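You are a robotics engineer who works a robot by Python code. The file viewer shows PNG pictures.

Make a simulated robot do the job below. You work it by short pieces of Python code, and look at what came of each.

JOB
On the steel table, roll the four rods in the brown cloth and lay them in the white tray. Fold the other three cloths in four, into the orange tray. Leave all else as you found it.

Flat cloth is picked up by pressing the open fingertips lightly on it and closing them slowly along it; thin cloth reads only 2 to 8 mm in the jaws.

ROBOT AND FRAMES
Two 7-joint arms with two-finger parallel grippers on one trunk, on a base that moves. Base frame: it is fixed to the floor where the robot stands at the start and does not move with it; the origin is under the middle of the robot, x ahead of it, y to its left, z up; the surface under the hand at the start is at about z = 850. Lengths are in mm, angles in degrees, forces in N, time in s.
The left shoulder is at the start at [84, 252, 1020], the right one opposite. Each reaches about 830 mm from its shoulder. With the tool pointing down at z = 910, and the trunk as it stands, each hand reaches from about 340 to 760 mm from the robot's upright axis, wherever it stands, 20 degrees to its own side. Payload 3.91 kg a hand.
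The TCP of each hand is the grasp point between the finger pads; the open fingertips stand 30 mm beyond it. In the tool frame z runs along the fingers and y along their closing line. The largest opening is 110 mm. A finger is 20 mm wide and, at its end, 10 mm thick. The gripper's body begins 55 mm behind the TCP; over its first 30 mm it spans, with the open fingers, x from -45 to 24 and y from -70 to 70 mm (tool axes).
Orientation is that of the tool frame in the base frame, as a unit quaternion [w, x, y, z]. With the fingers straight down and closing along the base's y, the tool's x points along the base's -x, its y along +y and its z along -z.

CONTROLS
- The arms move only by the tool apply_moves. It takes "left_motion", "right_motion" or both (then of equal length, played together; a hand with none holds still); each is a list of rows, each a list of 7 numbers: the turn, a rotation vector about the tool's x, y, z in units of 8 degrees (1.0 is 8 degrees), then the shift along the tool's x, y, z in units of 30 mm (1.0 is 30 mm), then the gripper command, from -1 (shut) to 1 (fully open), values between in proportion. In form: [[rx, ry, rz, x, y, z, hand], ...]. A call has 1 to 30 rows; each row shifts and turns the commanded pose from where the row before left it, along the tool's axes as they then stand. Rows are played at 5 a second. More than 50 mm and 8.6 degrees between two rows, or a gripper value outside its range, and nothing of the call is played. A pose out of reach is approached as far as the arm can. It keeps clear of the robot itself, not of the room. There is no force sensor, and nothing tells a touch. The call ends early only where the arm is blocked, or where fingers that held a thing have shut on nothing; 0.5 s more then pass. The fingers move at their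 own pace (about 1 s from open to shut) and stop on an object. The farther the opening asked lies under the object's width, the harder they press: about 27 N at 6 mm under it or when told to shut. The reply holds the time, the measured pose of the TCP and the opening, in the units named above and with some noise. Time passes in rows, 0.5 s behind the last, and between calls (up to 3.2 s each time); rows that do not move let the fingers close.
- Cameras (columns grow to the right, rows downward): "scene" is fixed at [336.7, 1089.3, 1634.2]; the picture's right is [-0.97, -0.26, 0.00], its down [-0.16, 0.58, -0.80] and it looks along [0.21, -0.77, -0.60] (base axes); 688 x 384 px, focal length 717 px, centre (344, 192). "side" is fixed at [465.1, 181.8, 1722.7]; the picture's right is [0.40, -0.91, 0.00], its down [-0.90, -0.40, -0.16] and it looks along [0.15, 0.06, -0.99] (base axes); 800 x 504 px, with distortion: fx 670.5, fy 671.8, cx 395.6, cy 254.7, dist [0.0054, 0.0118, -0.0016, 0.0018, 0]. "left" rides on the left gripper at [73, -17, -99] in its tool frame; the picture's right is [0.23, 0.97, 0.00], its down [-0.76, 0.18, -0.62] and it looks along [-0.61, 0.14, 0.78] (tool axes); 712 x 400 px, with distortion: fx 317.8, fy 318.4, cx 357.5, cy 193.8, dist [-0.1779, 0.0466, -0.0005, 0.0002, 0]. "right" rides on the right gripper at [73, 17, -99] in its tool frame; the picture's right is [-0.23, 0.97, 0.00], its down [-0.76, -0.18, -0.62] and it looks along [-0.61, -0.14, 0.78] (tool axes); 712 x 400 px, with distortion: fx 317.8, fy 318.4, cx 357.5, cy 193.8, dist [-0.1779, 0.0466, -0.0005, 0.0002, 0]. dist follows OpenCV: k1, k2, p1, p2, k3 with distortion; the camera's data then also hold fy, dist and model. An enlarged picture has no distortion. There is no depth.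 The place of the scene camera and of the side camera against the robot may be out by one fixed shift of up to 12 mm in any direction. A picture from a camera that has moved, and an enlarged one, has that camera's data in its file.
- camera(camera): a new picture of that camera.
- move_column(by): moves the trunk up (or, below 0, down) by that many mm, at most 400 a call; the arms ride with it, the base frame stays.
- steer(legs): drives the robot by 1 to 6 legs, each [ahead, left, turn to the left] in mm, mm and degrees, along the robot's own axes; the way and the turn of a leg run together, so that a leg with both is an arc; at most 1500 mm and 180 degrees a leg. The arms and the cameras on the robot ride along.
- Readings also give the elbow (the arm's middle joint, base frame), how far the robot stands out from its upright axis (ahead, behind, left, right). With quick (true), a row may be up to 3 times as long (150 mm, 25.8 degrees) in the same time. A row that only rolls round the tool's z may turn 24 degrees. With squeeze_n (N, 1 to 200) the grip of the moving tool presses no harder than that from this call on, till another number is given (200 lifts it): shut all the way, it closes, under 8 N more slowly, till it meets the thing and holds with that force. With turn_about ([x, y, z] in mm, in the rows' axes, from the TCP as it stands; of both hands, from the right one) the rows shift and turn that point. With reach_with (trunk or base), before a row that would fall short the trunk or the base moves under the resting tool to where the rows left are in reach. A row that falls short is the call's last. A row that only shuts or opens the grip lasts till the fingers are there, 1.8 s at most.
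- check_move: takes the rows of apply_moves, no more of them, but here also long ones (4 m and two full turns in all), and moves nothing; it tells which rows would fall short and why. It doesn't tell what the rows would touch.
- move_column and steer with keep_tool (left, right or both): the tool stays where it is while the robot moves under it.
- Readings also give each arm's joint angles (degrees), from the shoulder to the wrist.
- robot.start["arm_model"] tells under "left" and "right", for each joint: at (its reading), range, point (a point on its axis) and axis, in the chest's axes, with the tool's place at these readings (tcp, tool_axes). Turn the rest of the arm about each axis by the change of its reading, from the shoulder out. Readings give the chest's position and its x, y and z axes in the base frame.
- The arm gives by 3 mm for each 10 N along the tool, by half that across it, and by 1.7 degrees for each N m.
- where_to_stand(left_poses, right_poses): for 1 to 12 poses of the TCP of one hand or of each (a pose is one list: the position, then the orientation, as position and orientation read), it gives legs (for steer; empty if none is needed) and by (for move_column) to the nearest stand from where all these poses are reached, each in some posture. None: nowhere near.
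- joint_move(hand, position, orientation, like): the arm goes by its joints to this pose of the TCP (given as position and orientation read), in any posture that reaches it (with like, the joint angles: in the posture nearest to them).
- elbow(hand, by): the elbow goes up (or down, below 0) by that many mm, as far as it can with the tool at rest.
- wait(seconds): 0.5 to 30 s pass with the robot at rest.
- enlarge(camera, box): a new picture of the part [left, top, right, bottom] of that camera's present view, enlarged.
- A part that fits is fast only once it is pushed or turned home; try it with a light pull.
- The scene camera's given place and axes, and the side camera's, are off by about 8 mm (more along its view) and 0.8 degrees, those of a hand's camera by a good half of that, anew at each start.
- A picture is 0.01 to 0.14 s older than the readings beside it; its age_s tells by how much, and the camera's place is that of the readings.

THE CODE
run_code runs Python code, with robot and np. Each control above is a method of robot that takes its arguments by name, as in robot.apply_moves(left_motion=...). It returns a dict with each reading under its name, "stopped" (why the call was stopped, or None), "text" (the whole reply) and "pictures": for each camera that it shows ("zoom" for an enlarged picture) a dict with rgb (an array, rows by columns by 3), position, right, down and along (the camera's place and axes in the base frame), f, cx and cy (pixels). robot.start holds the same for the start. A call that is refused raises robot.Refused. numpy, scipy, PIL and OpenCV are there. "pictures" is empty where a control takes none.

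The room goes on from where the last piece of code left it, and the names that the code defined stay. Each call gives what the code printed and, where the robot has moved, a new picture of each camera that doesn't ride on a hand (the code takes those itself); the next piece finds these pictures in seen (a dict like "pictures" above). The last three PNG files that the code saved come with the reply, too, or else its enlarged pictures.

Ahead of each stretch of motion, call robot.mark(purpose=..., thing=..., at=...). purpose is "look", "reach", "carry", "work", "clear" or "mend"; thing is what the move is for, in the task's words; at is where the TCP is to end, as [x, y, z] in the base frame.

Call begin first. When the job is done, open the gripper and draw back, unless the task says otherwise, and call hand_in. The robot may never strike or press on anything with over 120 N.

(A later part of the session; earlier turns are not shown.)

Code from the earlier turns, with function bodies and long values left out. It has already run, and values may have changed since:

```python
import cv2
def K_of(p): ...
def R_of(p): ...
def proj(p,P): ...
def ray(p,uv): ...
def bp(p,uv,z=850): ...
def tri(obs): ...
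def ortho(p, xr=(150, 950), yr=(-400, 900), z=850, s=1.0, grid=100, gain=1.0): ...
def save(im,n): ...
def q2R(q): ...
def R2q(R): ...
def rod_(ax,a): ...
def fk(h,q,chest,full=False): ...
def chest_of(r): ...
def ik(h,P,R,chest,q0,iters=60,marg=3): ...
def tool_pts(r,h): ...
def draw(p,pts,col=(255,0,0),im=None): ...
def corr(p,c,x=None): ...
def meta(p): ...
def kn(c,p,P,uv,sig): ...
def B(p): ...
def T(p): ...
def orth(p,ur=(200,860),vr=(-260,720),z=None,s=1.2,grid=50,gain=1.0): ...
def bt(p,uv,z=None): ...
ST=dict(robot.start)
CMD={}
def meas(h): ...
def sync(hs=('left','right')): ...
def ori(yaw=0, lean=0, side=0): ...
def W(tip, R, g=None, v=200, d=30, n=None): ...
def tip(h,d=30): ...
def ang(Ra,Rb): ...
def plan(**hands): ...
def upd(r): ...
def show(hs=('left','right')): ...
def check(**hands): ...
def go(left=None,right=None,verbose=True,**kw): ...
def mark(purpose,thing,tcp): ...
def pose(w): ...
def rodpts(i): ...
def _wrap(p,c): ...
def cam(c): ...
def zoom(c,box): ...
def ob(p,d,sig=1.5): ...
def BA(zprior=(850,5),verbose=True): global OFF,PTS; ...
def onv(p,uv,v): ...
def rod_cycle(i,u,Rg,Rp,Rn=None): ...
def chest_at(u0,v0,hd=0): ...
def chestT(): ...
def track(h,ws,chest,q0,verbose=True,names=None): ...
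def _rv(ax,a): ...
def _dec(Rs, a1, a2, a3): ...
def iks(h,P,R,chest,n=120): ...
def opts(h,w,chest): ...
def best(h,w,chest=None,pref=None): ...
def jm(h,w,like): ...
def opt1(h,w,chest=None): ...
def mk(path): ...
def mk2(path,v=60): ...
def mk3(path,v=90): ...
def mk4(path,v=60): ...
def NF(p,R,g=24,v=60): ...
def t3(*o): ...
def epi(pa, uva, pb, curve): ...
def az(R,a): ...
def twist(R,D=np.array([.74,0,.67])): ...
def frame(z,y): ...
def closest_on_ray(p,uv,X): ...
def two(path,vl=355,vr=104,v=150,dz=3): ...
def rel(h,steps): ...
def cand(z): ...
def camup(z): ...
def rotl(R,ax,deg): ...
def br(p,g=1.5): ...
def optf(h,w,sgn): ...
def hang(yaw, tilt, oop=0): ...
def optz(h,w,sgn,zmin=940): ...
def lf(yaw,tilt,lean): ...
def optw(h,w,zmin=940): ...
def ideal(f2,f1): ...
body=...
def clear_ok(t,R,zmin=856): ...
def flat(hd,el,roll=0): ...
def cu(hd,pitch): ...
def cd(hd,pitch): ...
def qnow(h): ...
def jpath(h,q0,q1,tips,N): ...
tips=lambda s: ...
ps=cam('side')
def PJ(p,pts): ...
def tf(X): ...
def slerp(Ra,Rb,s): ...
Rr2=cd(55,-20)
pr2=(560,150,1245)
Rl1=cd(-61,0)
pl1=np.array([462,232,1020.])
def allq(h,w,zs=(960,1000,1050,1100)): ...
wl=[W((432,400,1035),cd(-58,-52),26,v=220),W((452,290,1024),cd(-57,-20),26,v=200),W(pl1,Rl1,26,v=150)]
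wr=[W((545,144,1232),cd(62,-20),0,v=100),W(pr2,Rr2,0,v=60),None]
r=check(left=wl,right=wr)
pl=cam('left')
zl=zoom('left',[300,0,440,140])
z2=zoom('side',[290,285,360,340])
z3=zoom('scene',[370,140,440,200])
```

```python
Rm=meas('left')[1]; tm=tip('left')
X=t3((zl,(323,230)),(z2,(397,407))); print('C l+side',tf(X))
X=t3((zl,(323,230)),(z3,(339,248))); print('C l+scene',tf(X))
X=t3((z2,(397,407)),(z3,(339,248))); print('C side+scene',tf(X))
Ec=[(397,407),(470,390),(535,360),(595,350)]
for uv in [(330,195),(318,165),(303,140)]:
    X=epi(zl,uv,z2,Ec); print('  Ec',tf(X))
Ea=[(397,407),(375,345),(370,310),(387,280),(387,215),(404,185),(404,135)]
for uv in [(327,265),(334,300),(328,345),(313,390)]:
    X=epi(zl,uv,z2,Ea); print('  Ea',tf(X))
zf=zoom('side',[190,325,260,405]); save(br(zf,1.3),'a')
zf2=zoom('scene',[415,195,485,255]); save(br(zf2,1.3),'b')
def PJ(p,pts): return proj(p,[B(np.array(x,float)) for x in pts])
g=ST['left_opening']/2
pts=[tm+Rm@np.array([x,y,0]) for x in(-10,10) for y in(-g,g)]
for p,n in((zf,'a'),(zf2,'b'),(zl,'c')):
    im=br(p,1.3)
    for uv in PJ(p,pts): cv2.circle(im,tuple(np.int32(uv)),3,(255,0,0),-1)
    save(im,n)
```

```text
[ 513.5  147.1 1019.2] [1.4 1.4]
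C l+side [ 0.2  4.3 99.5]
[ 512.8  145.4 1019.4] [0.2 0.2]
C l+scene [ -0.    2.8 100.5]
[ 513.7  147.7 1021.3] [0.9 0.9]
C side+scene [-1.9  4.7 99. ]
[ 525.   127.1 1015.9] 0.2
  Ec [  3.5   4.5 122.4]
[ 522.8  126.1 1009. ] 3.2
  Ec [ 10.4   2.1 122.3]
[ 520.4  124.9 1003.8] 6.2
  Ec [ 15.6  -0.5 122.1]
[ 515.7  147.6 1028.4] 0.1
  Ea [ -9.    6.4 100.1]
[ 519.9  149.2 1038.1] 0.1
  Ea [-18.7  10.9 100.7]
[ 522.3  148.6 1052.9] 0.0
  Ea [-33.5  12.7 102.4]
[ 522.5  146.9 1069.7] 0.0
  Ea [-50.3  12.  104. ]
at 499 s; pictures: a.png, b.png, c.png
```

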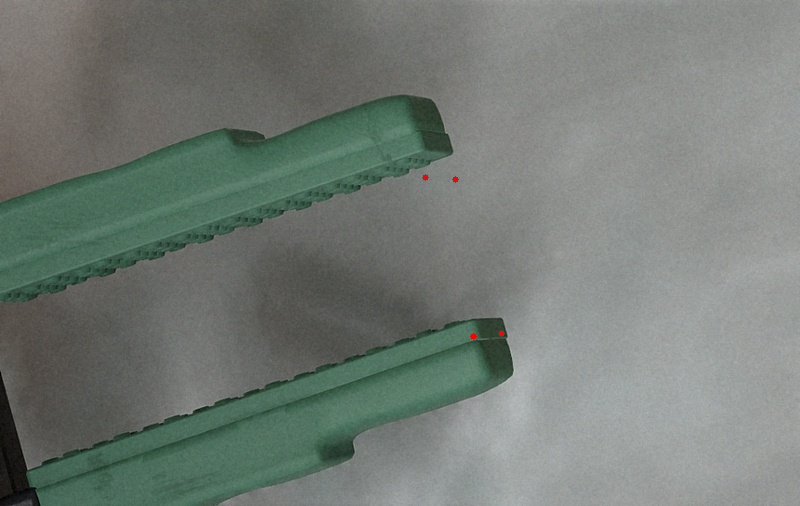

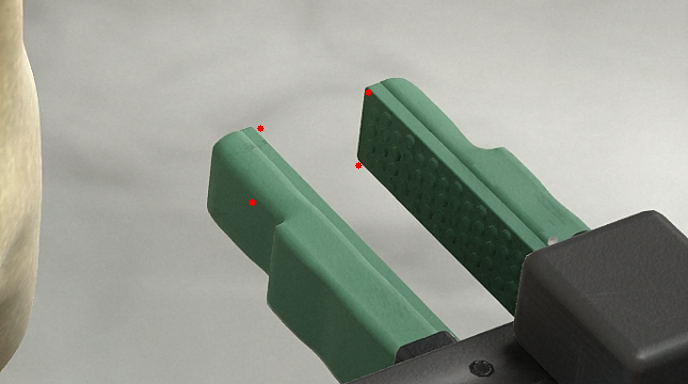

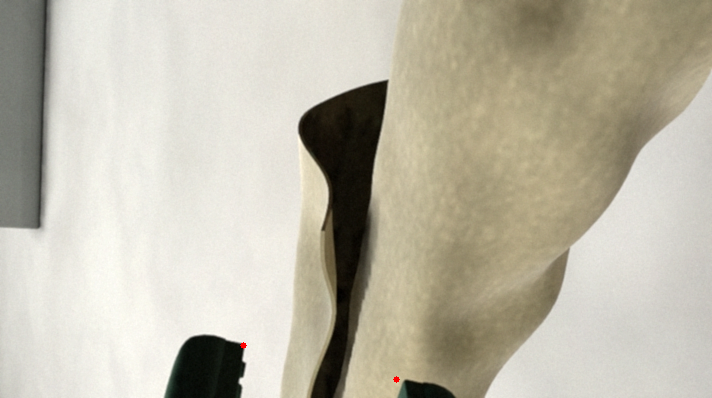

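```python
def tang(p,poly,z):
    # silhouettes: for assumed depths draw the line at height z
    out=[]
    for uv in poly:
        out.append(bt(p,uv,z)[0])
    return np.array(out)
z3b=zoom('scene',[320,90,450,220])
img=np.full((700,700,3),255,np.uint8)
def P2(X):
    t=tf(X); return (int(350+t[1]*5),int(650-(t[2]-40)*5))
for z,col in((1020,(255,0,0)),(1036,(0,150,0))):
    for p,poly in[(zl,[(402,0),(388,80),(373,170),(362,260),(345,380)]),(z3b,[(360,50),(372,140),(381,220),(385,290),(390,350)]),(z3b,[(318,40),(305,130),(290,210),(270,280),(255,330)]),(zl,[(712,70),(640,150),(570,250),(545,320),(490,390)])]:
        L=tang(p,poly,z)
        pts=np.array([P2(x) for x in L if np.isfinite(x).all()]); print(z,[tuple(tf(x)[1:].round()) for x in L])
        cv2.polylines(img,[np.int32(pts)],False,col,1)
for X in [(513.5,147.1,1019.2),(515.7,147.6,1028.4),(519.9,149.2,1038.1),(525,127,1016)]: cv2.circle(img,P2(np.array(X)),4,(0,0,255),-1)
for y in range(-60,70,10): cv2.line(img,(350+y*5,0),(350+y*5,8),(0,0,0),1)
save(img,'a')
```

```text
1020 [(np.float64(94.0), np.float64(936.0)), (np.float64(41.0), np.float64(383.0)), (np.float64(22.0), np.float64(181.0)), (np.float64(14.0), np.float64(86.0)), (np.float64(7.0), np.float64(17.0))]
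1020 [(np.float64(-81.0), np.float64(284.0)), (np.float64(-40.0), np.float64(200.0)), (np.float64(-7.0), np.float64(135.0)), (np.float64(21.0), np.float64(84.0)), (np.float64(43.0), np.float64(43.0))]
1020 [(np.float64(-65.0), np.float64(304.0)), (np.float64(-13.0), np.float64(224.0)), (np.float64(30.0), np.float64(163.0)), (np.float64(67.0), np.float64(116.0)), (np.float64(91.0), np.float64(84.0))]
1020 [(np.float64(631.0), np.float64(1316.0)), (np.float64(193.0), np.float64(381.0)), (np.float64(88.0), np.float64(144.0)), (np.float64(63.0), np.float64(74.0)), (np.float64(39.0), np.float64(26.0))]
1036 [(np.float64(119.0), np.float64(1173.0)), (np.float64(53.0), np.float64(496.0)), (np.float64(30.0), np.float64(250.0)), (np.float64(20.0), np.float64(134.0)), (np.float64(12.0), np.float64(48.0))]
1036 [(np.float64(-66.0), np.float64(260.0)), (np.float64(-26.0), np.float64(179.0)), (np.float64(6.0), np.float64(116.0)), (np.float64(33.0), np.float64(66.0)), (np.float64(54.0), np.float64(26.0))]
1036 [(np.float64(-51.0), np.float64(280.0)), (np.float64(-0.0), np.float64(203.0)), (np.float64(41.0), np.float64(143.0)), (np.float64(77.0), np.float64(97.0)), (np.float64(101.0), np.float64(66.0))]
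1036 [(np.float64(775.0), np.float64(1638.0)), (np.float64(240.0), np.float64(494.0)), (np.float64(110.0), np.float64(204.0)), (np.float64(80.0), np.float64(119.0)), (np.float64(51.0), np.float64(60.0))]
at 499 s; pictures: a.png
```

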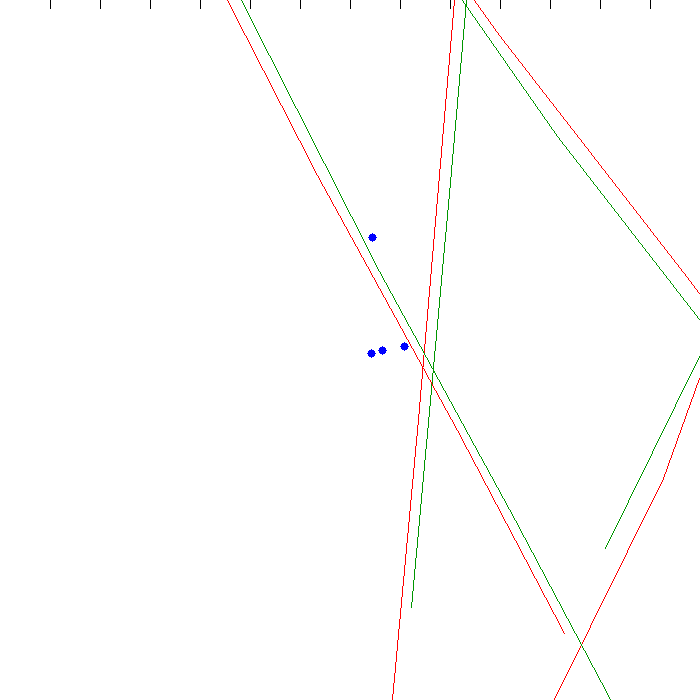

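```python
c0=CMD['left'][0]+30*Rl1[:,2]
gC=c0+Rl1@np.array([-5,1.5,119])
w=[W(gC-34*Rl1[:,2],Rl1,22,v=130)]
mark('reach','beige cloth',W(gC,Rl1)); go(left=w)
zl=zoom('left',[290,40,430,200]); save(br(zl,1.6),'a')
z2=zoom('side',[280,270,370,350]); save(br(z2,1.3),'b')
z3=zoom('scene',[360,130,450,210]); save(br(z3,1.3),'c')
```

```text
4 rows, t 500.3
left tip [ 503.9  158.1 1024.6] err [-0.7 -0.3 -0.4] 0.1 open 23.5 q [110  37 -72 119  28 -23  54] elb [315. 640. 957.]
at 501 s; pictures: scene, side, a.png, b.png, c.png
```

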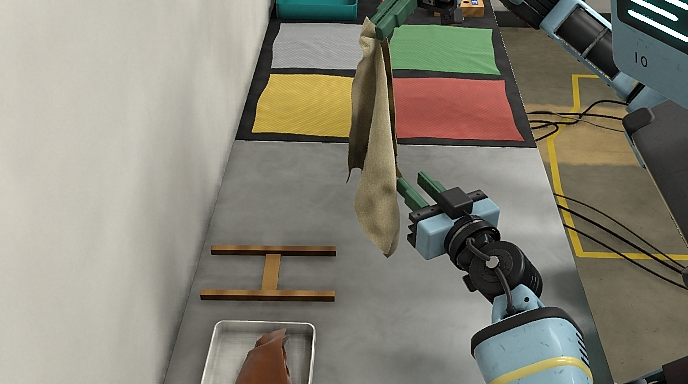

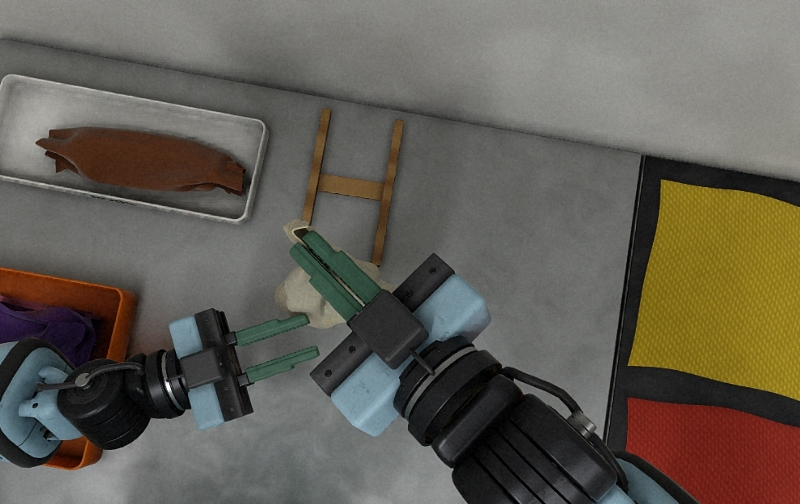

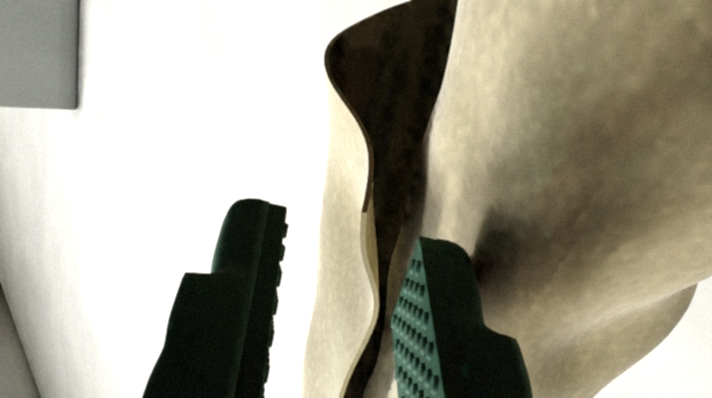

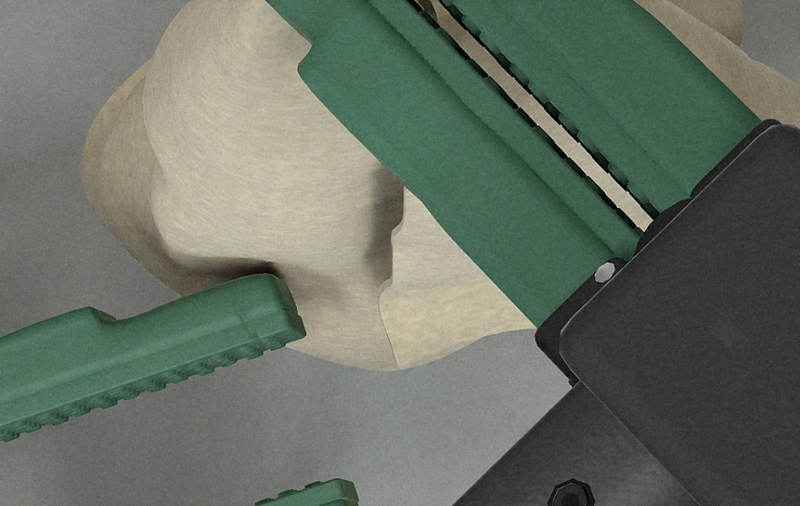

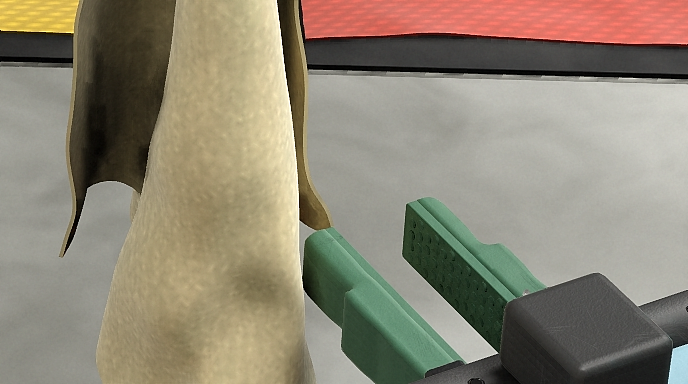

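```python
Rm=meas('left')[1]; tm=tip('left')
X=t3((zl,(365,211)),(z2,(396,368))); print('C l+side',tf(X))
X=t3((zl,(365,211)),(z3,(330,228))); print('C l+scene',tf(X))
Ea=[(396,368),(383,325),(379,295),(392,275),(393,235),(404,215),(404,185)]
for uv in [(367,250),(373,280),(376,310),(365,350)]:
    X=epi(zl,uv,z2,Ea); print('  Ea',tf(X))
im=br(zl,1.6); g=ST['left_opening']/2
for dz in (0,15,34):
    for y in (-g,g):
        uv=PJ(zl,[tm+Rm@np.array([x,y,dz]) for x in(-10,10)]); cv2.line(im,tuple(np.int32(uv[0])),tuple(np.int32(uv[1])),(255,0,0),1)
save(im,'a')
```

```text
[ 515.  148. 1018.] [0.8 0.8]
C l+side [ 6.6  4.8 14.2]
[ 516.2  144.  1020.1] [0.7 0.7]
C l+scene [ 4.5  3.9 18.3]
[ 516.9  148.3 1026.6] 0.1
  Ea [-2.   6.7 14.8]
[ 520.   149.3 1033.7] 0.1
  Ea [-9.1  9.8 15.5]
[ 522.9  149.7 1041.6] 0.0
  Ea [-17.1  12.6  16.5]
[ 524.1  148.9 1053.9] 0.0
  Ea [-29.4  13.2  17.8]
at 501 s; pictures: a.png
```

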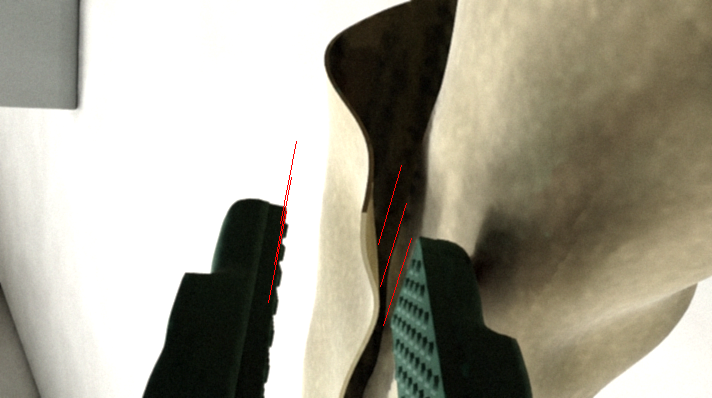

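```python
gC2=gC+Rl1@np.array([0,0.8,1])
w=[W(gC2,Rl1,None,v=50)]
go(left=w)
zl=zoom('left',[290,40,430,200]); save(br(zl,1.6),'a')
z2=zoom('side',[280,270,370,350]); save(br(z2,1.3),'b')
z3=zoom('scene',[360,130,450,210]); save(br(z3,1.3),'c')
```

```text
4 rows, t 501.8
left tip [ 521.7  128.2 1024.3] err [-0.5 -0.  -0.6] 0.3 open 23.5 q [111  31 -74 113  26 -23  54] elb [331. 610. 960.]
at 504 s; pictures: scene, side, a.png, b.png, c.png
```

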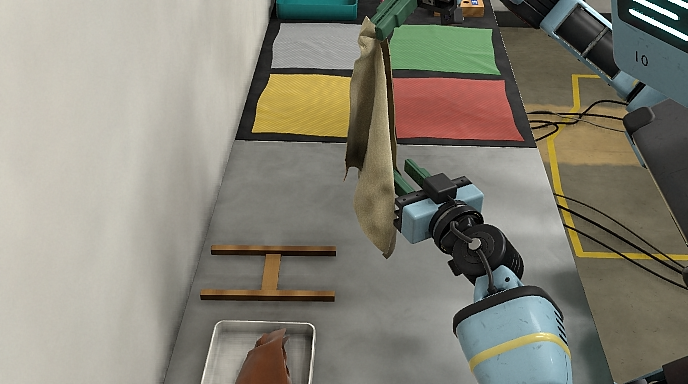

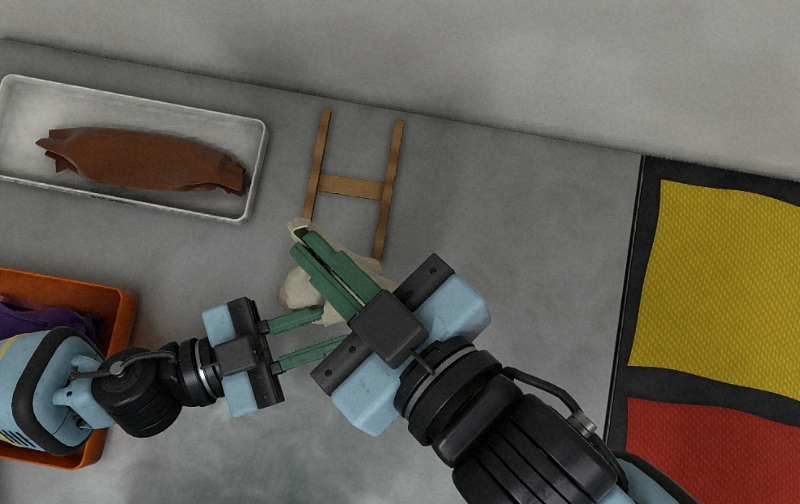

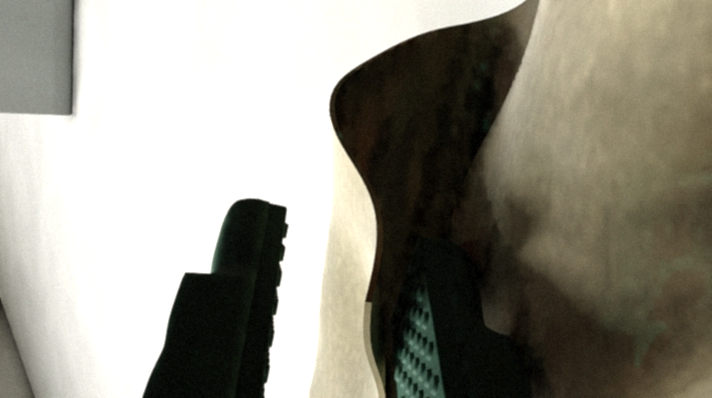

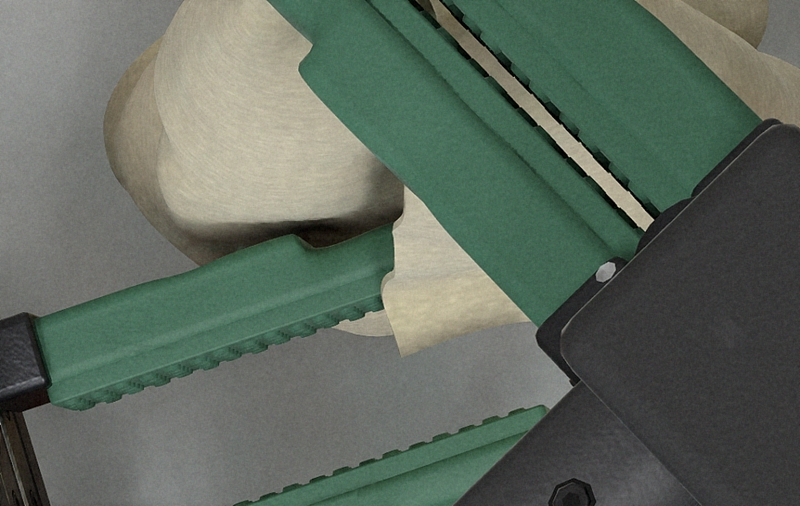

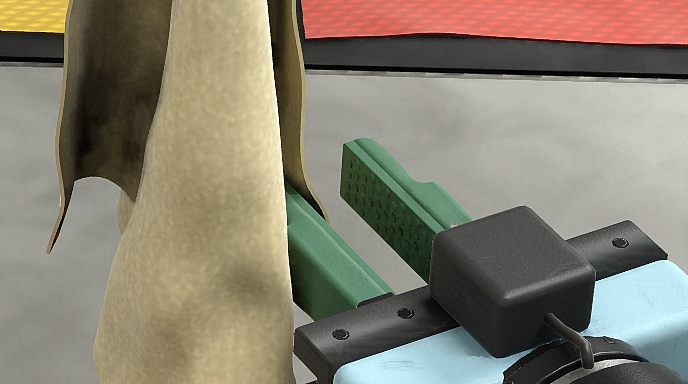

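```python
gC3=gC2+Rl1@np.array([0,4,1])
go(left=[W(gC3,Rl1,0,n=4),W(gC3,Rl1,0,n=1)])
zl=zoom('left',[290,40,430,200]); save(br(zl,1.8),'a')
z2=zoom('side',[280,270,370,350]); save(br(z2,1.3),'b')
```

```text
5 rows, t 505.4
left tip [ 526.   129.3 1024.7] err [-0.2  0.1 -0.3] 0.2 open 2.0 q [112  31 -74 112  27 -22  54] elb [331. 611. 962.]
at 506 s; pictures: scene, side, a.png, b.png
```

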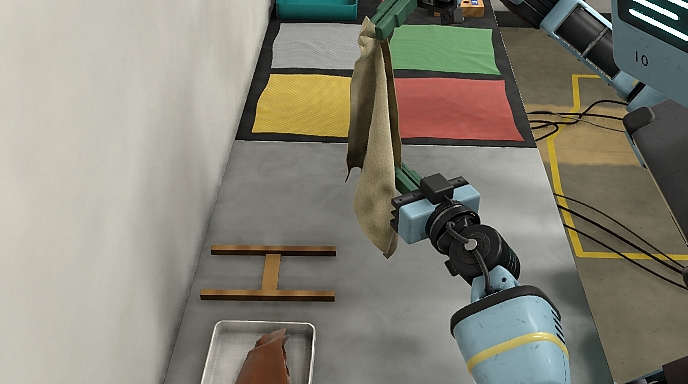

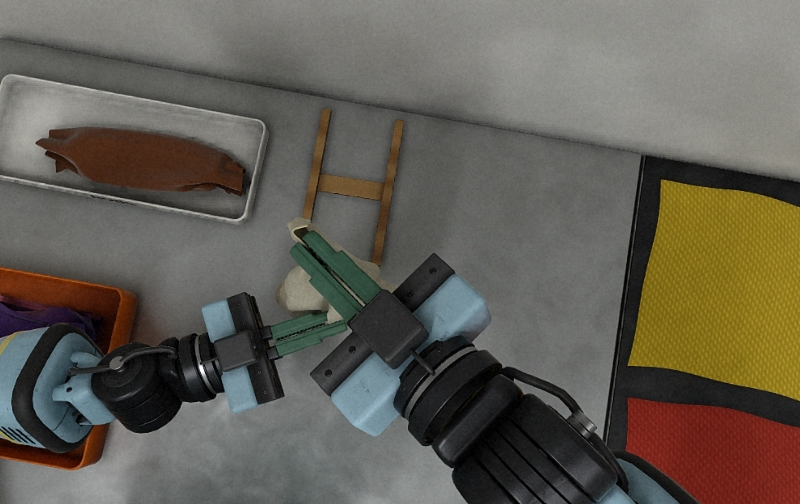

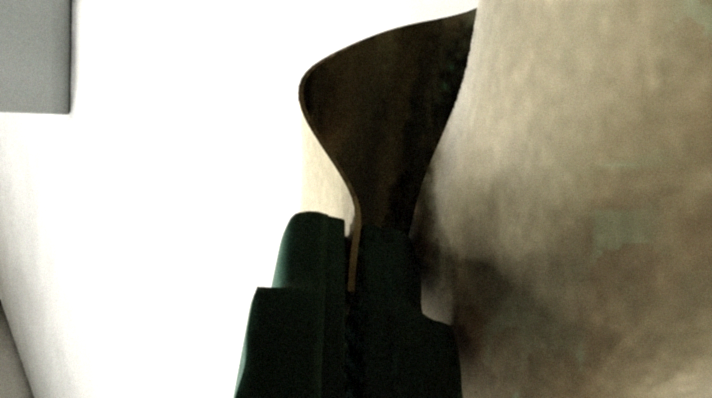

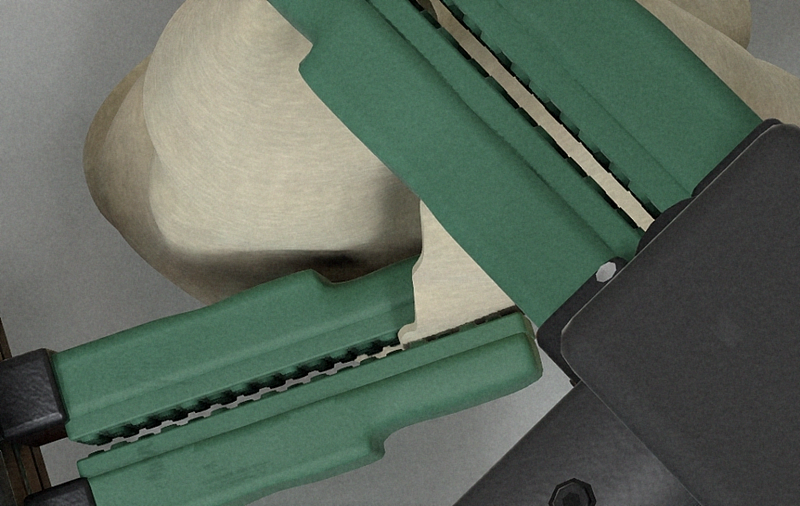

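```python
from scipy.spatial.distance import cdist
print(body.shape,body.min(0),body.max(0))
cl=CMD['left'][0]+30*CMD['left'][1][:,2]; cr=CMD['right'][0]+30*CMD['right'][1][:,2]
print(ang(CMD['right'][1],lf(-305,-70,0)),ang(CMD['left'][1],lf(-61,-90,0)))
keys=[((548,140,1238),(-345,-60,0),(505,185,1035),(-66,-80,0)),
      ((530,125,1215),(-385,-42,4),(500,260,1065),(-76,-58,4)),
      ((515,118,1175),(-420,-20,12),(500,318,1110),(-85,-32,11)),
      ((505,116,1135),(-450,0,17),(505,338,1135),(-90,-10,16))]
for pr_,ar,pl_,al in keys:
    Rr=lf(*ar); Rl=lf(*al); a=np.array(pr_)-8*Rr[:,2]; b=np.array(pl_)-11*Rl[:,2]
    print(round(np.linalg.norm(a-b)),round(cdist(pr_+body@Rr.T,pl_+body@Rl.T).min()),optz('right',W(pr_,Rr),-1),optz('left',W(pl_,Rl),-1))
```

```text
(16, 3) [ -45  -70 -149] [ 95  70 -85]
7.91856774857296e-15 1.4528904249413225e-14
217 167 (22, array([148,  24, -60,  94,  65, -93,  51]), array([ 321., -151., 1161.])) (48, array([106,  37, -58, 116,  72, -36,  12]), array([309., 643., 946.]))
208 131 (5, array([ 165,   11,  -83,   76,   79, -110,   82]), array([ 288.,  -76., 1240.])) (51, array([119,  40, -54, 105, 103, -64, -13]), array([ 307.,  660., 1011.]))
213 102 (2, array([ 168,    8,  -93,   64,   99, -113,  113]), array([ 283.,  -56., 1247.])) (26, array([142,  37, -67,  89, 111, -89, -27]), array([ 304.,  640., 1118.]))
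224 104 (9, array([ 161,   19,  -85,   76,  105, -105,  150]), array([ 299., -124., 1213.])) (13, array([ 156,   29,  -79,   81,  107, -102,  -33]), array([ 297.,  595., 1185.]))
at 506 s; pictures: none, as the robot has not moved
```

```python
keys=[((548,140,1232),(-345,-60,0),(505,185,1030),(-66,-80,0)),
      ((535,130,1195),(-385,-42,13),(505,268,1050),(-76,-58,5)),
      ((518,120,1160),(-420,-16,22),(505,322,1100),(-85,-32,12)),
      ((505,116,1135),(-450,0,20),(505,338,1135),(-90,-10,18))]
wl=[];wr=[]
for pr_,ar,pl_,al in keys:
    Rr=lf(*ar); Rl=lf(*al); a=np.array(pr_)-8*Rr[:,2]; b=np.array(pl_)-11*Rl[:,2]
    print(round(np.linalg.norm(a-b)),round(cdist(pr_+body@Rr.T,pl_+body@Rl.T).min()),round(np.linalg.norm(pr_-220*Rr[:,2]-pl_+220*Rl[:,2])),optz('right',W(pr_,Rr),-1),optz('left',W(pl_,Rl),-1))
    wr.append(W(pr_,Rr,0,v=120)); wl.append(W(pl_,Rl,0,v=120))
o=plan(left=wl,right=wr)
d=[np.linalg.norm(o['left']['p'][i]+19*o['left']['R'][i][:,2]-o['right']['p'][i]-22*o['right']['R'][i][:,2]) for i in range(len(o['left']['p']))]
print(np.round(d))
r=check(left=wl,right=wr)
```

```text
216 166 404 (22, array([148,  24, -60,  95,  64, -93,  52]), array([ 322., -153., 1158.])) (48, array([105,  37, -58, 116,  72, -35,  12]), array([308., 643., 942.]))
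206 120 314 (7, array([ 163,   14,  -84,   87,   71, -107,   91]), array([ 296.,  -92., 1228.])) (52, array([118,  43, -56, 105, 104, -61, -16]), array([ 299.,  670., 1008.]))
214 103 277 (6, array([ 164,   13,  -88,   77,   92, -109,  122]), array([ 293.,  -90., 1232.])) (27, array([140,  38, -66,  91, 109, -88, -27]), array([ 304.,  644., 1109.]))
224 103 260 (10, array([ 159,   20,  -82,   80,  101, -105,  152]), array([ 303., -130., 1205.])) (14, array([ 156,   29,  -79,   83,  105, -101,  -32]), array([ 295.,  600., 1184.]))
[225. 224. 221. 219. 217. 216. 214. 211. 209. 207. 206. 206. 205. 206. 208. 210. 213. 214. 215. 217. 220. 223. 224.]
23 rows: every row is in reach
at 506 s; pictures: scene, side
```

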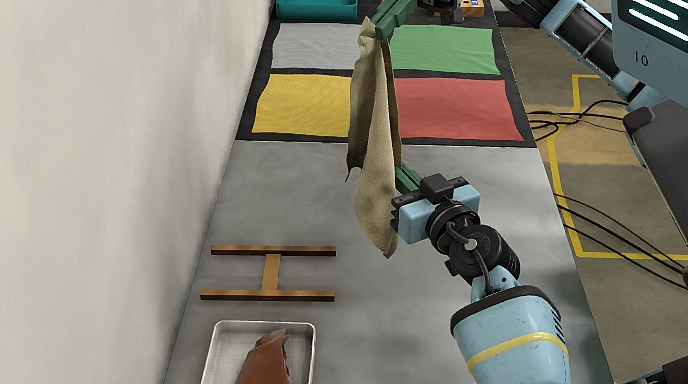

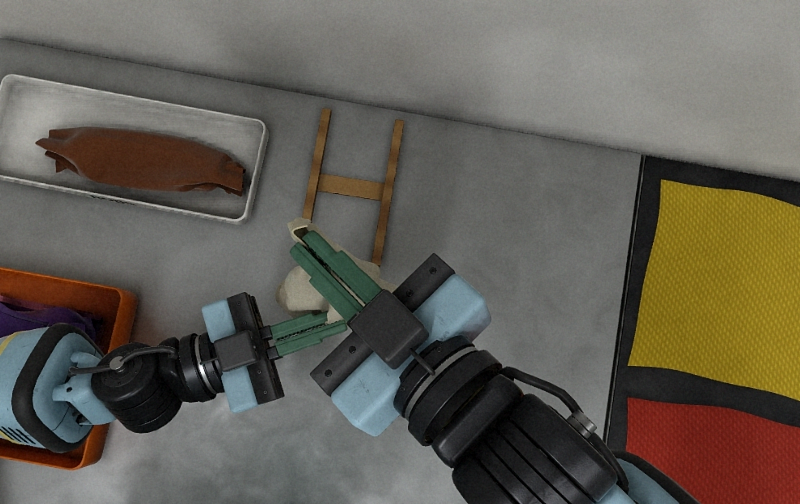

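```python
ps2=cam('side')
a=br(ps,1.3)[255:485,0:160]; b=br(ps2,1.3)[255:485,0:160]
save(cv2.resize(np.hstack([a,b]),None,fx=2.5,fy=2.5,interpolation=cv2.INTER_CUBIC),'a')
print(T(ST['left_elbow']))
```

```text
[331.38 611.16 962.1 ]
at 506 s; pictures: a.png
```

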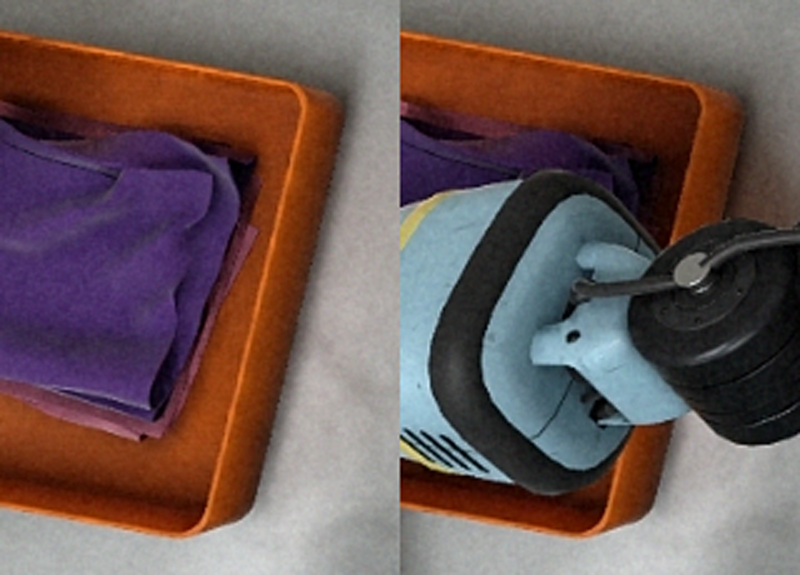

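```python
mark('work','beige cloth',wl[-1])
r=robot.elbow(hand='left',by=60); upd(r); print(r['stopped']); show(['left'])
sync(['left'])
r=check(left=wl,right=wr)
if 'short' not in r['text']: go(left=wl,right=wr)
```

```text
None
left tip [ 525.9  129.2 1024.5] err [-0.4 -0.  -0.6] 0.3 open 2.0 q [124  33 -89 112   2 -19  88] elb [ 333.  618. 1018.]
23 rows: every row is in reach
23 rows, t 512.2
left tip [ 504.5  337.9 1136. ] err [-0.4 -0.1  1. ] 0.3 open 2.0 q [165  30 -92  83 -66  93 145] elb [ 270.  602. 1216.]
right tip [ 504.1  116.5 1133.7] err [-1.   0.5 -1.3] 0.2 open 2.0 q [ 154   20  -75   80   96 -109  153] elb [ 314. -127. 1188.]
at 512 s; pictures: scene, side
```

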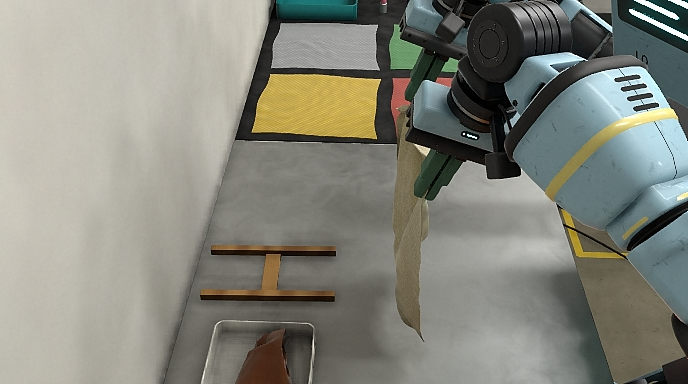

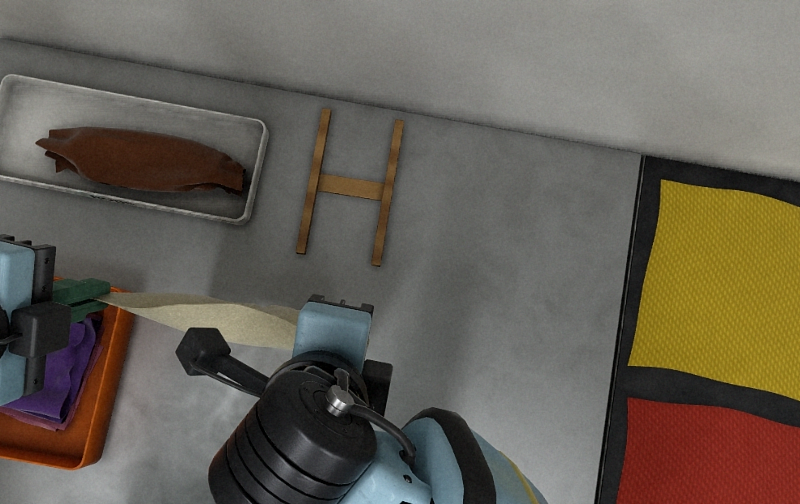

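```python
pl=cam('left'); pr=cam('right'); save(br(pl,1.4),'a'); save(br(pr,1.4),'b')
z3=zoom('scene',[350,70,480,350]); save(br(z3,1.3),'c')
```

```text
at 514 s; pictures: a.png, b.png, c.png
```

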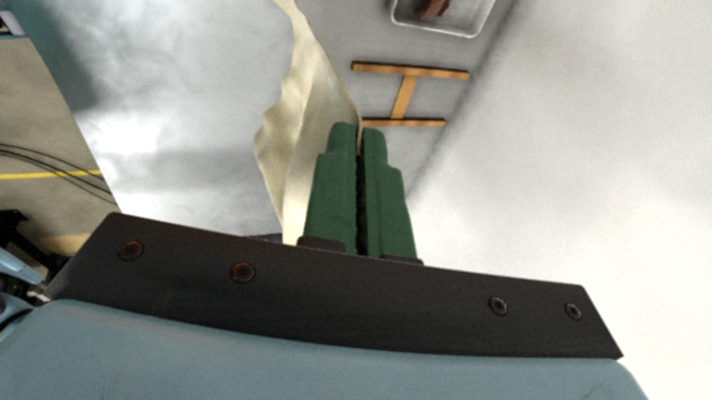

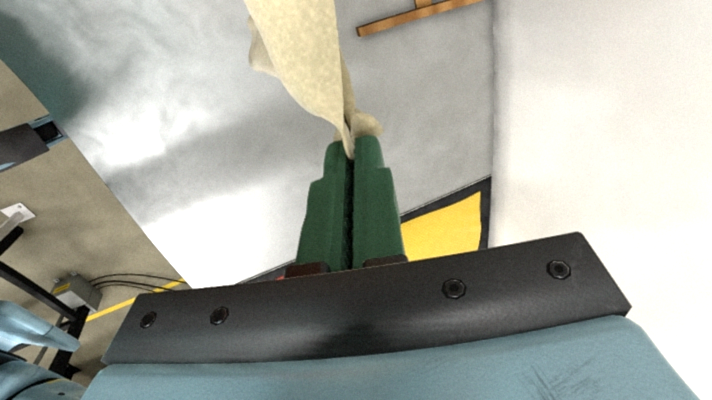

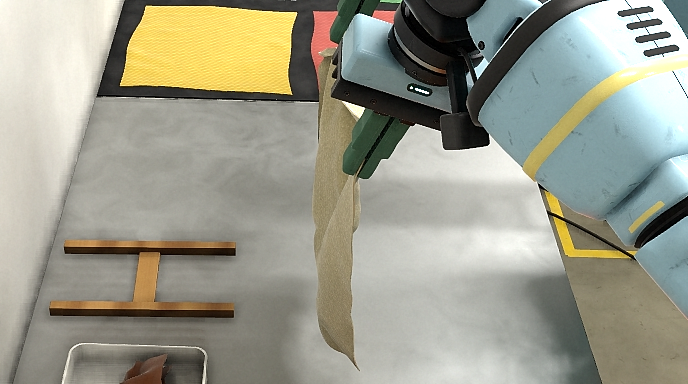

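```python
zr=zoom('right',[230,0,430,170]); save(br(zr,1.1),'a')
z3=zoom('scene',[370,85,450,165]); save(br(z3,1.4),'b')
zl=zoom('left',[230,0,400,250]); save(br(zl,1.1),'c')
```

```text
at 514 s; pictures: a.png, b.png, c.png
```

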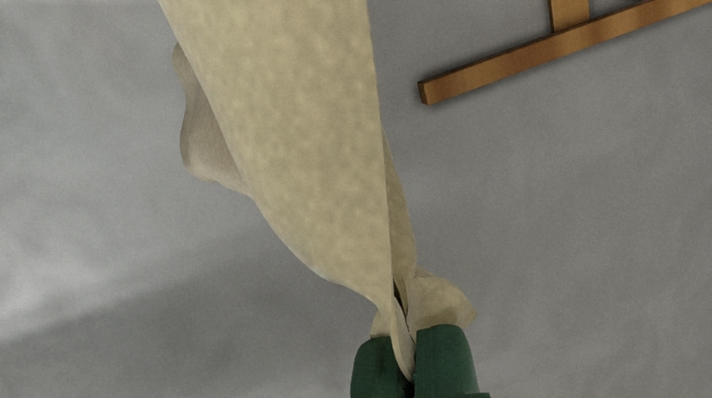

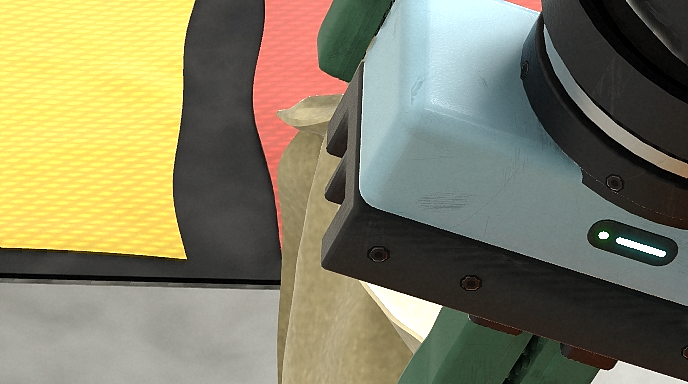

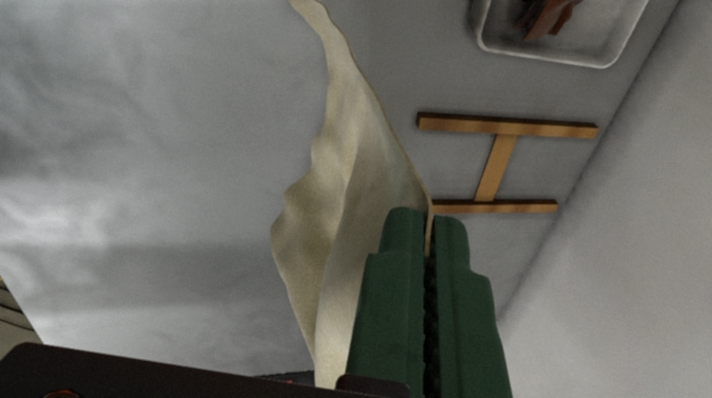

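```python
path=[(503,1112,17),(485,1094,15),(445,1050,10),(389,1001,4),(327,958,-3),(370,957,-10),(415,940,-19),(452,906,-30),(472,873,-38),(480,862,-38)]
for u,z,ln in path:
    print((u,z,ln))
    for y in (-90,-75,-60):
        print('   yaw',y,'R',optz('right',W((u,116,z),lf(y,5,ln)),-1),' L',optz('left',W((u,340,z),lf(y,-10,ln)),1))
```

```text
(503, 1112, 17)
   yaw -90 R (13, array([ 157,   24,  -83,   83,  105, -100,  152]), array([ 305., -149., 1192.]))  L (15, array([153,  31, -78,  87, -76, 100, 149]), array([ 299.,  609., 1169.]))
   yaw -75 R (14, array([ 156,   23,  -83,   81,  106, -101,  137]), array([ 306., -146., 1192.]))  L (8, array([160,  33, -88,  89, -71,  92, 164]), array([ 278.,  616., 1194.]))
   yaw -60 R (13, array([ 156,   23,  -83,   80,  106, -102,  121]), array([ 307., -141., 1192.]))  L None
(485, 1094, 15)
   yaw -90 R (14, array([ 156,   26,  -83,   88,  107, -100,  156]), array([ 304., -159., 1186.]))  L (16, array([154,  33, -81,  92, -72,  98, 152]), array([ 292.,  620., 1169.]))
   yaw -75 R (14, array([ 156,   25,  -83,   87,  107, -101,  140]), array([ 305., -156., 1186.]))  L (6, array([162,  34, -91,  94, -68,  90, 166]), array([ 270.,  626., 1196.]))
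   yaw -60 R (13, array([ 156,   24,  -83,   85,  108, -102,  125]), array([ 307., -152., 1186.]))  L None
(445, 1050, 10)
   yaw -90 R (11, array([159,  29, -90,  98, 114, -93, 161]), array([ 291., -179., 1191.]))  L (15, array([155,  38, -87, 102, -66,  93, 157]), array([ 279.,  642., 1166.]))
   yaw -75 R (17, array([153,  29, -84,  97, 111, -98, 147]), array([ 305., -176., 1171.]))  L (3, array([ 167,   38, -101,  104,  -61,   83,  169]), array([ 249.,  642., 1207.]))
   yaw -60 R (16, array([153,  28, -84,  96, 112, -99, 132]), array([ 306., -173., 1171.]))  L (6, array([ 137,   34,  -62,  106,  -82,  108, -166]), array([ 319.,  626., 1097.]))
(389, 1001, 4)
   yaw -90 R (6, array([163,  32, -99, 111, 122, -84, 166]), array([ 274., -195., 1201.]))  L (9, array([161,  42, -97, 114, -59,  84, 162]), array([ 256.,  661., 1177.]))
   yaw -75 R (17, array([151,  32, -86, 110, 116, -94, 155]), array([ 302., -195., 1157.]))  L (1, array([ 126,   34,  -53,  116,  -77,  112, -171]), array([ 326.,  630., 1044.]))
   yaw -60 R (19, array([151,  32, -86, 109, 117, -95, 140]), array([ 304., -192., 1157.]))  L (14, array([ 140,   40,  -71,  118,  -73,  100, -158]), array([ 299.,  654., 1102.]))
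(327, 958, -3)
   yaw -90 R (2, array([ 166,   34, -105,  122,  128,  -77,  170]), array([ 265., -201., 1208.]))  L (5, array([ 165,   44, -105,  125,  -53,   76,  166]), array([ 241.,  671., 1185.]))
   yaw -75 R (13, array([156,  35, -95, 121, 124, -84, 159]), array([ 287., -206., 1172.]))  L (10, array([ 125,   39,  -59,  127,  -70,  105, -162]), array([ 311.,  653., 1038.]))
   yaw -60 R (23, array([147,  34, -85, 120, 120, -91, 148]), array([ 307., -204., 1135.]))  L (21, array([ 142,   44,  -77,  128,  -66,   92, -151]), array([ 284.,  672., 1105.]))
(370, 957, -10)
   yaw -90 R (10, array([ 158,   31, -103,  109,  129,  -84,  162]), array([ 292., -189., 1180.]))  L (12, array([ 155,   41, -100,  112,  -52,   85,  160]), array([ 275.,  656., 1154.]))
   yaw -75 R (21, array([149,  32, -93, 108, 125, -91, 151]), array([ 310., -192., 1144.]))  L (2, array([ 120,   35,  -56,  114,  -71,  111, -170]), array([ 325.,  632., 1015.]))
   yaw -60 R (21, array([146,  31, -90, 106, 124, -94, 137]), array([ 316., -190., 1132.]))  L (14, array([ 132,   39,  -70,  115,  -67,  101, -158]), array([ 310.,  651., 1065.]))
(415, 940, -19)
   yaw -90 R (19, array([ 151,   26, -104,   93,  132,  -91,  153]), array([ 321., -164., 1151.]))  L (21, array([ 149,   35, -102,   96,  -49,   91,  151]), array([ 305.,  628., 1133.]))
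   yaw -75 R (21, array([ 148,   26, -101,   92,  131,  -94,  139]), array([ 326., -163., 1139.]))  L (10, array([ 160,   33, -116,   98,  -43,   83,  161]), array([ 287.,  619., 1180.]))
   yaw -60 R (20, array([ 150,   25, -104,   90,  134,  -94,  122]), array([ 325., -158., 1147.]))  L (6, array([ 127,   34,  -70,  100,  -68,  107, -166]), array([ 328.,  626., 1041.]))
(452, 906, -30)
   yaw -90 R (19, array([ 148,   17, -116,   74,  143,  -96,  139]), array([ 342., -116., 1139.]))  L (21, array([ 149,   25, -117,   78,  -36,   93,  137]), array([ 329.,  578., 1137.]))
   yaw -75 R (18, array([ 149,   16, -119,   73,  146,  -96,  122]), array([ 342., -109., 1143.]))  L (20, array([ 150,   25, -118,   81,  -38,   91,  152]), array([ 325.,  581., 1144.]))
   yaw -60 R (18, array([ 148,   15, -119,   72,  146,  -97,  107]), array([ 344., -105., 1140.]))  L (11, array([ 159,   21, -130,   83,  -30,   85,  161]), array([ 313.,  562., 1182.]))
(472, 873, -38)
   yaw -90 R (13, array([ 143,   10, -124,   59,  150, -102,  130]), array([ 359.,  -75., 1110.]))  L (17, array([ 145,   16, -128,   64,  -27,   98,  127]), array([ 349.,  533., 1119.]))
   yaw -75 R (12, array([ 142,    9, -124,   58,  150, -103,  115]), array([ 360.,  -71., 1105.]))  L (19, array([ 146,   18, -126,   67,  -30,   96,  144]), array([ 346.,  541., 1122.]))
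   yaw -60 R (11, array([ 142,    8, -126,   56,  153, -104,   99]), array([ 361.,  -63., 1106.]))  L (15, array([ 150,   16, -132,   69,  -26,   92,  156]), array([ 341.,  533., 1143.]))
(480, 862, -38)
   yaw -90 R (13, array([ 142,    8, -126,   56,  151, -102,  128]), array([ 361.,  -65., 1103.]))  L (17, array([ 144,   15, -130,   61,  -26,   98,  125]), array([ 353.,  524., 1113.]))
   yaw -75 R (12, array([ 141,    8, -126,   54,  151, -103,  113]), array([ 363.,  -61., 1099.]))  L (19, array([ 145,   16, -128,   64,  -29,   96,  141]), array([ 350.,  532., 1116.]))
   yaw -60 R (10, array([ 141,    6, -129,   52,  154, -105,   96]), array([ 363.,  -53., 1098.]))  L (16, array([ 148,   15, -131,   67,  -28,   93,  155]), array([ 346.,  529., 1131.]))
at 514 s; pictures: none, as the robot has not moved
```

```python
path=[(505,1118,18,0),(486,1098,14,3),(446,1053,7,8),(390,1003,0,13),(328,960,-7,18)]
wl=[W((u,340,z),lf(-90-dy,-8,ln),0,v=110) for u,z,ln,dy in path]
wr=[W((u,116,z),lf(-90+dy,0,ln),0,v=110) for u,z,ln,dy in path]
for a,b in zip(wl,wr): print(optz('left',a,1),optz('right',b,-1))
r=check(left=wl,right=wr)
if 'short' not in r['text']:
    mark('work','beige cloth',wl[-1]); go(left=wl,right=wr)
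    pl=cam('left'); pr=cam('right'); save(br(pl,1.3),'a'); save(br(pr,1.3),'b')
```

```text
(14, array([154,  30, -78,  86, -77, 101, 149]), array([ 299.,  602., 1175.])) (11, array([ 159,   21,  -86,   81,  104, -103,  152]), array([ 301., -133., 1206.]))
(15, array([155,  31, -81,  89, -72, 100, 149]), array([ 295.,  610., 1174.])) (12, array([ 158,   22,  -86,   84,  107, -103,  152]), array([ 303., -141., 1200.]))
(16, array([153,  35, -83,  97, -66,  99, 149]), array([ 293.,  627., 1160.])) (14, array([ 156,   25,  -87,   94,  113, -101,  153]), array([ 305., -158., 1185.]))
(20, array([150,  39, -86, 109, -60,  95, 151]), array([ 287.,  648., 1144.])) (16, array([154,  29, -90, 106, 119, -97, 156]), array([ 304., -176., 1172.]))
(20, array([149,  42, -89, 120, -55,  90, 152]), array([ 280.,  663., 1133.])) (15, array([153,  31, -92, 117, 124, -91, 157]), array([ 303., -188., 1163.]))
14 rows: every row is in reach
14 rows, t 516.9
left tip [327.6 340.7 961. ] err [-0.3  0.6  1. ] 0.4 open 2.0 q [150  42 -90 120 -54  90 152] elb [ 280.  662. 1135.]
right tip [328.2 116.5 958.6] err [ 0.2  0.6 -1.4] 0.2 open 2.0 q [147  31 -85 117 121 -96 161] elb [ 316. -187. 1136.]
at 517 s; pictures: scene, side, a.png, b.png
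```

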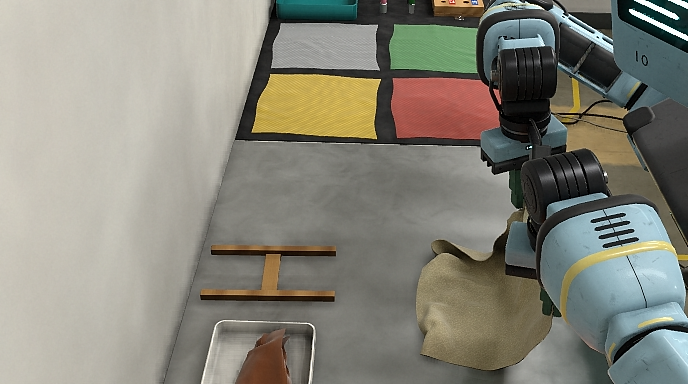

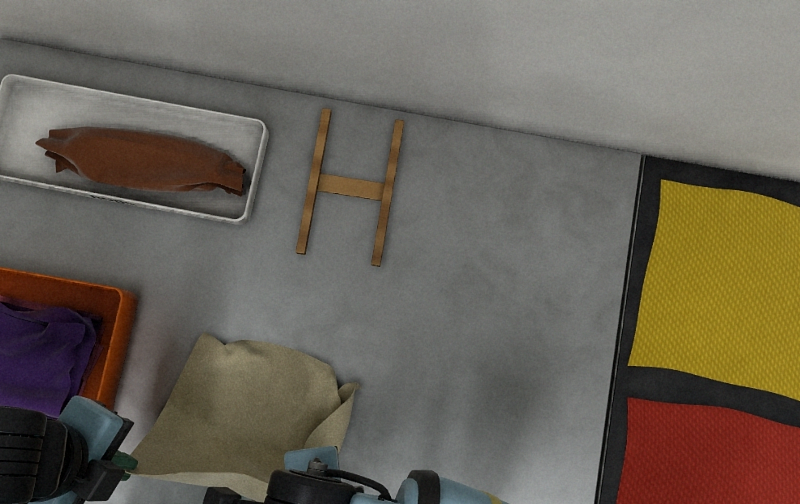

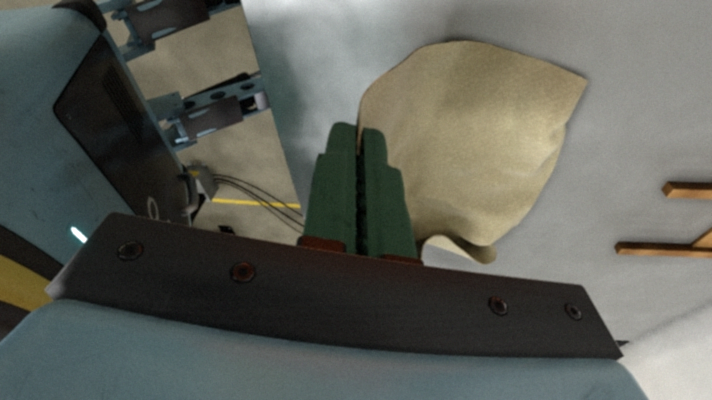

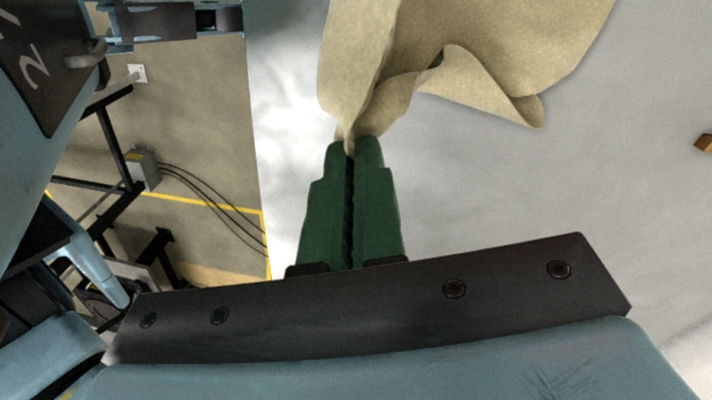

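```python
z2=zoom('side',[180,315,380,485]); save(br(z2,1.5),'a')
z3=zoom('scene',[400,200,560,380]); save(br(z3,1.5),'b')
zr=zoom('right',[310,0,620,170]); save(br(zr,1.15),'c')
```

```text
at 517 s; pictures: a.png, b.png, c.png
```

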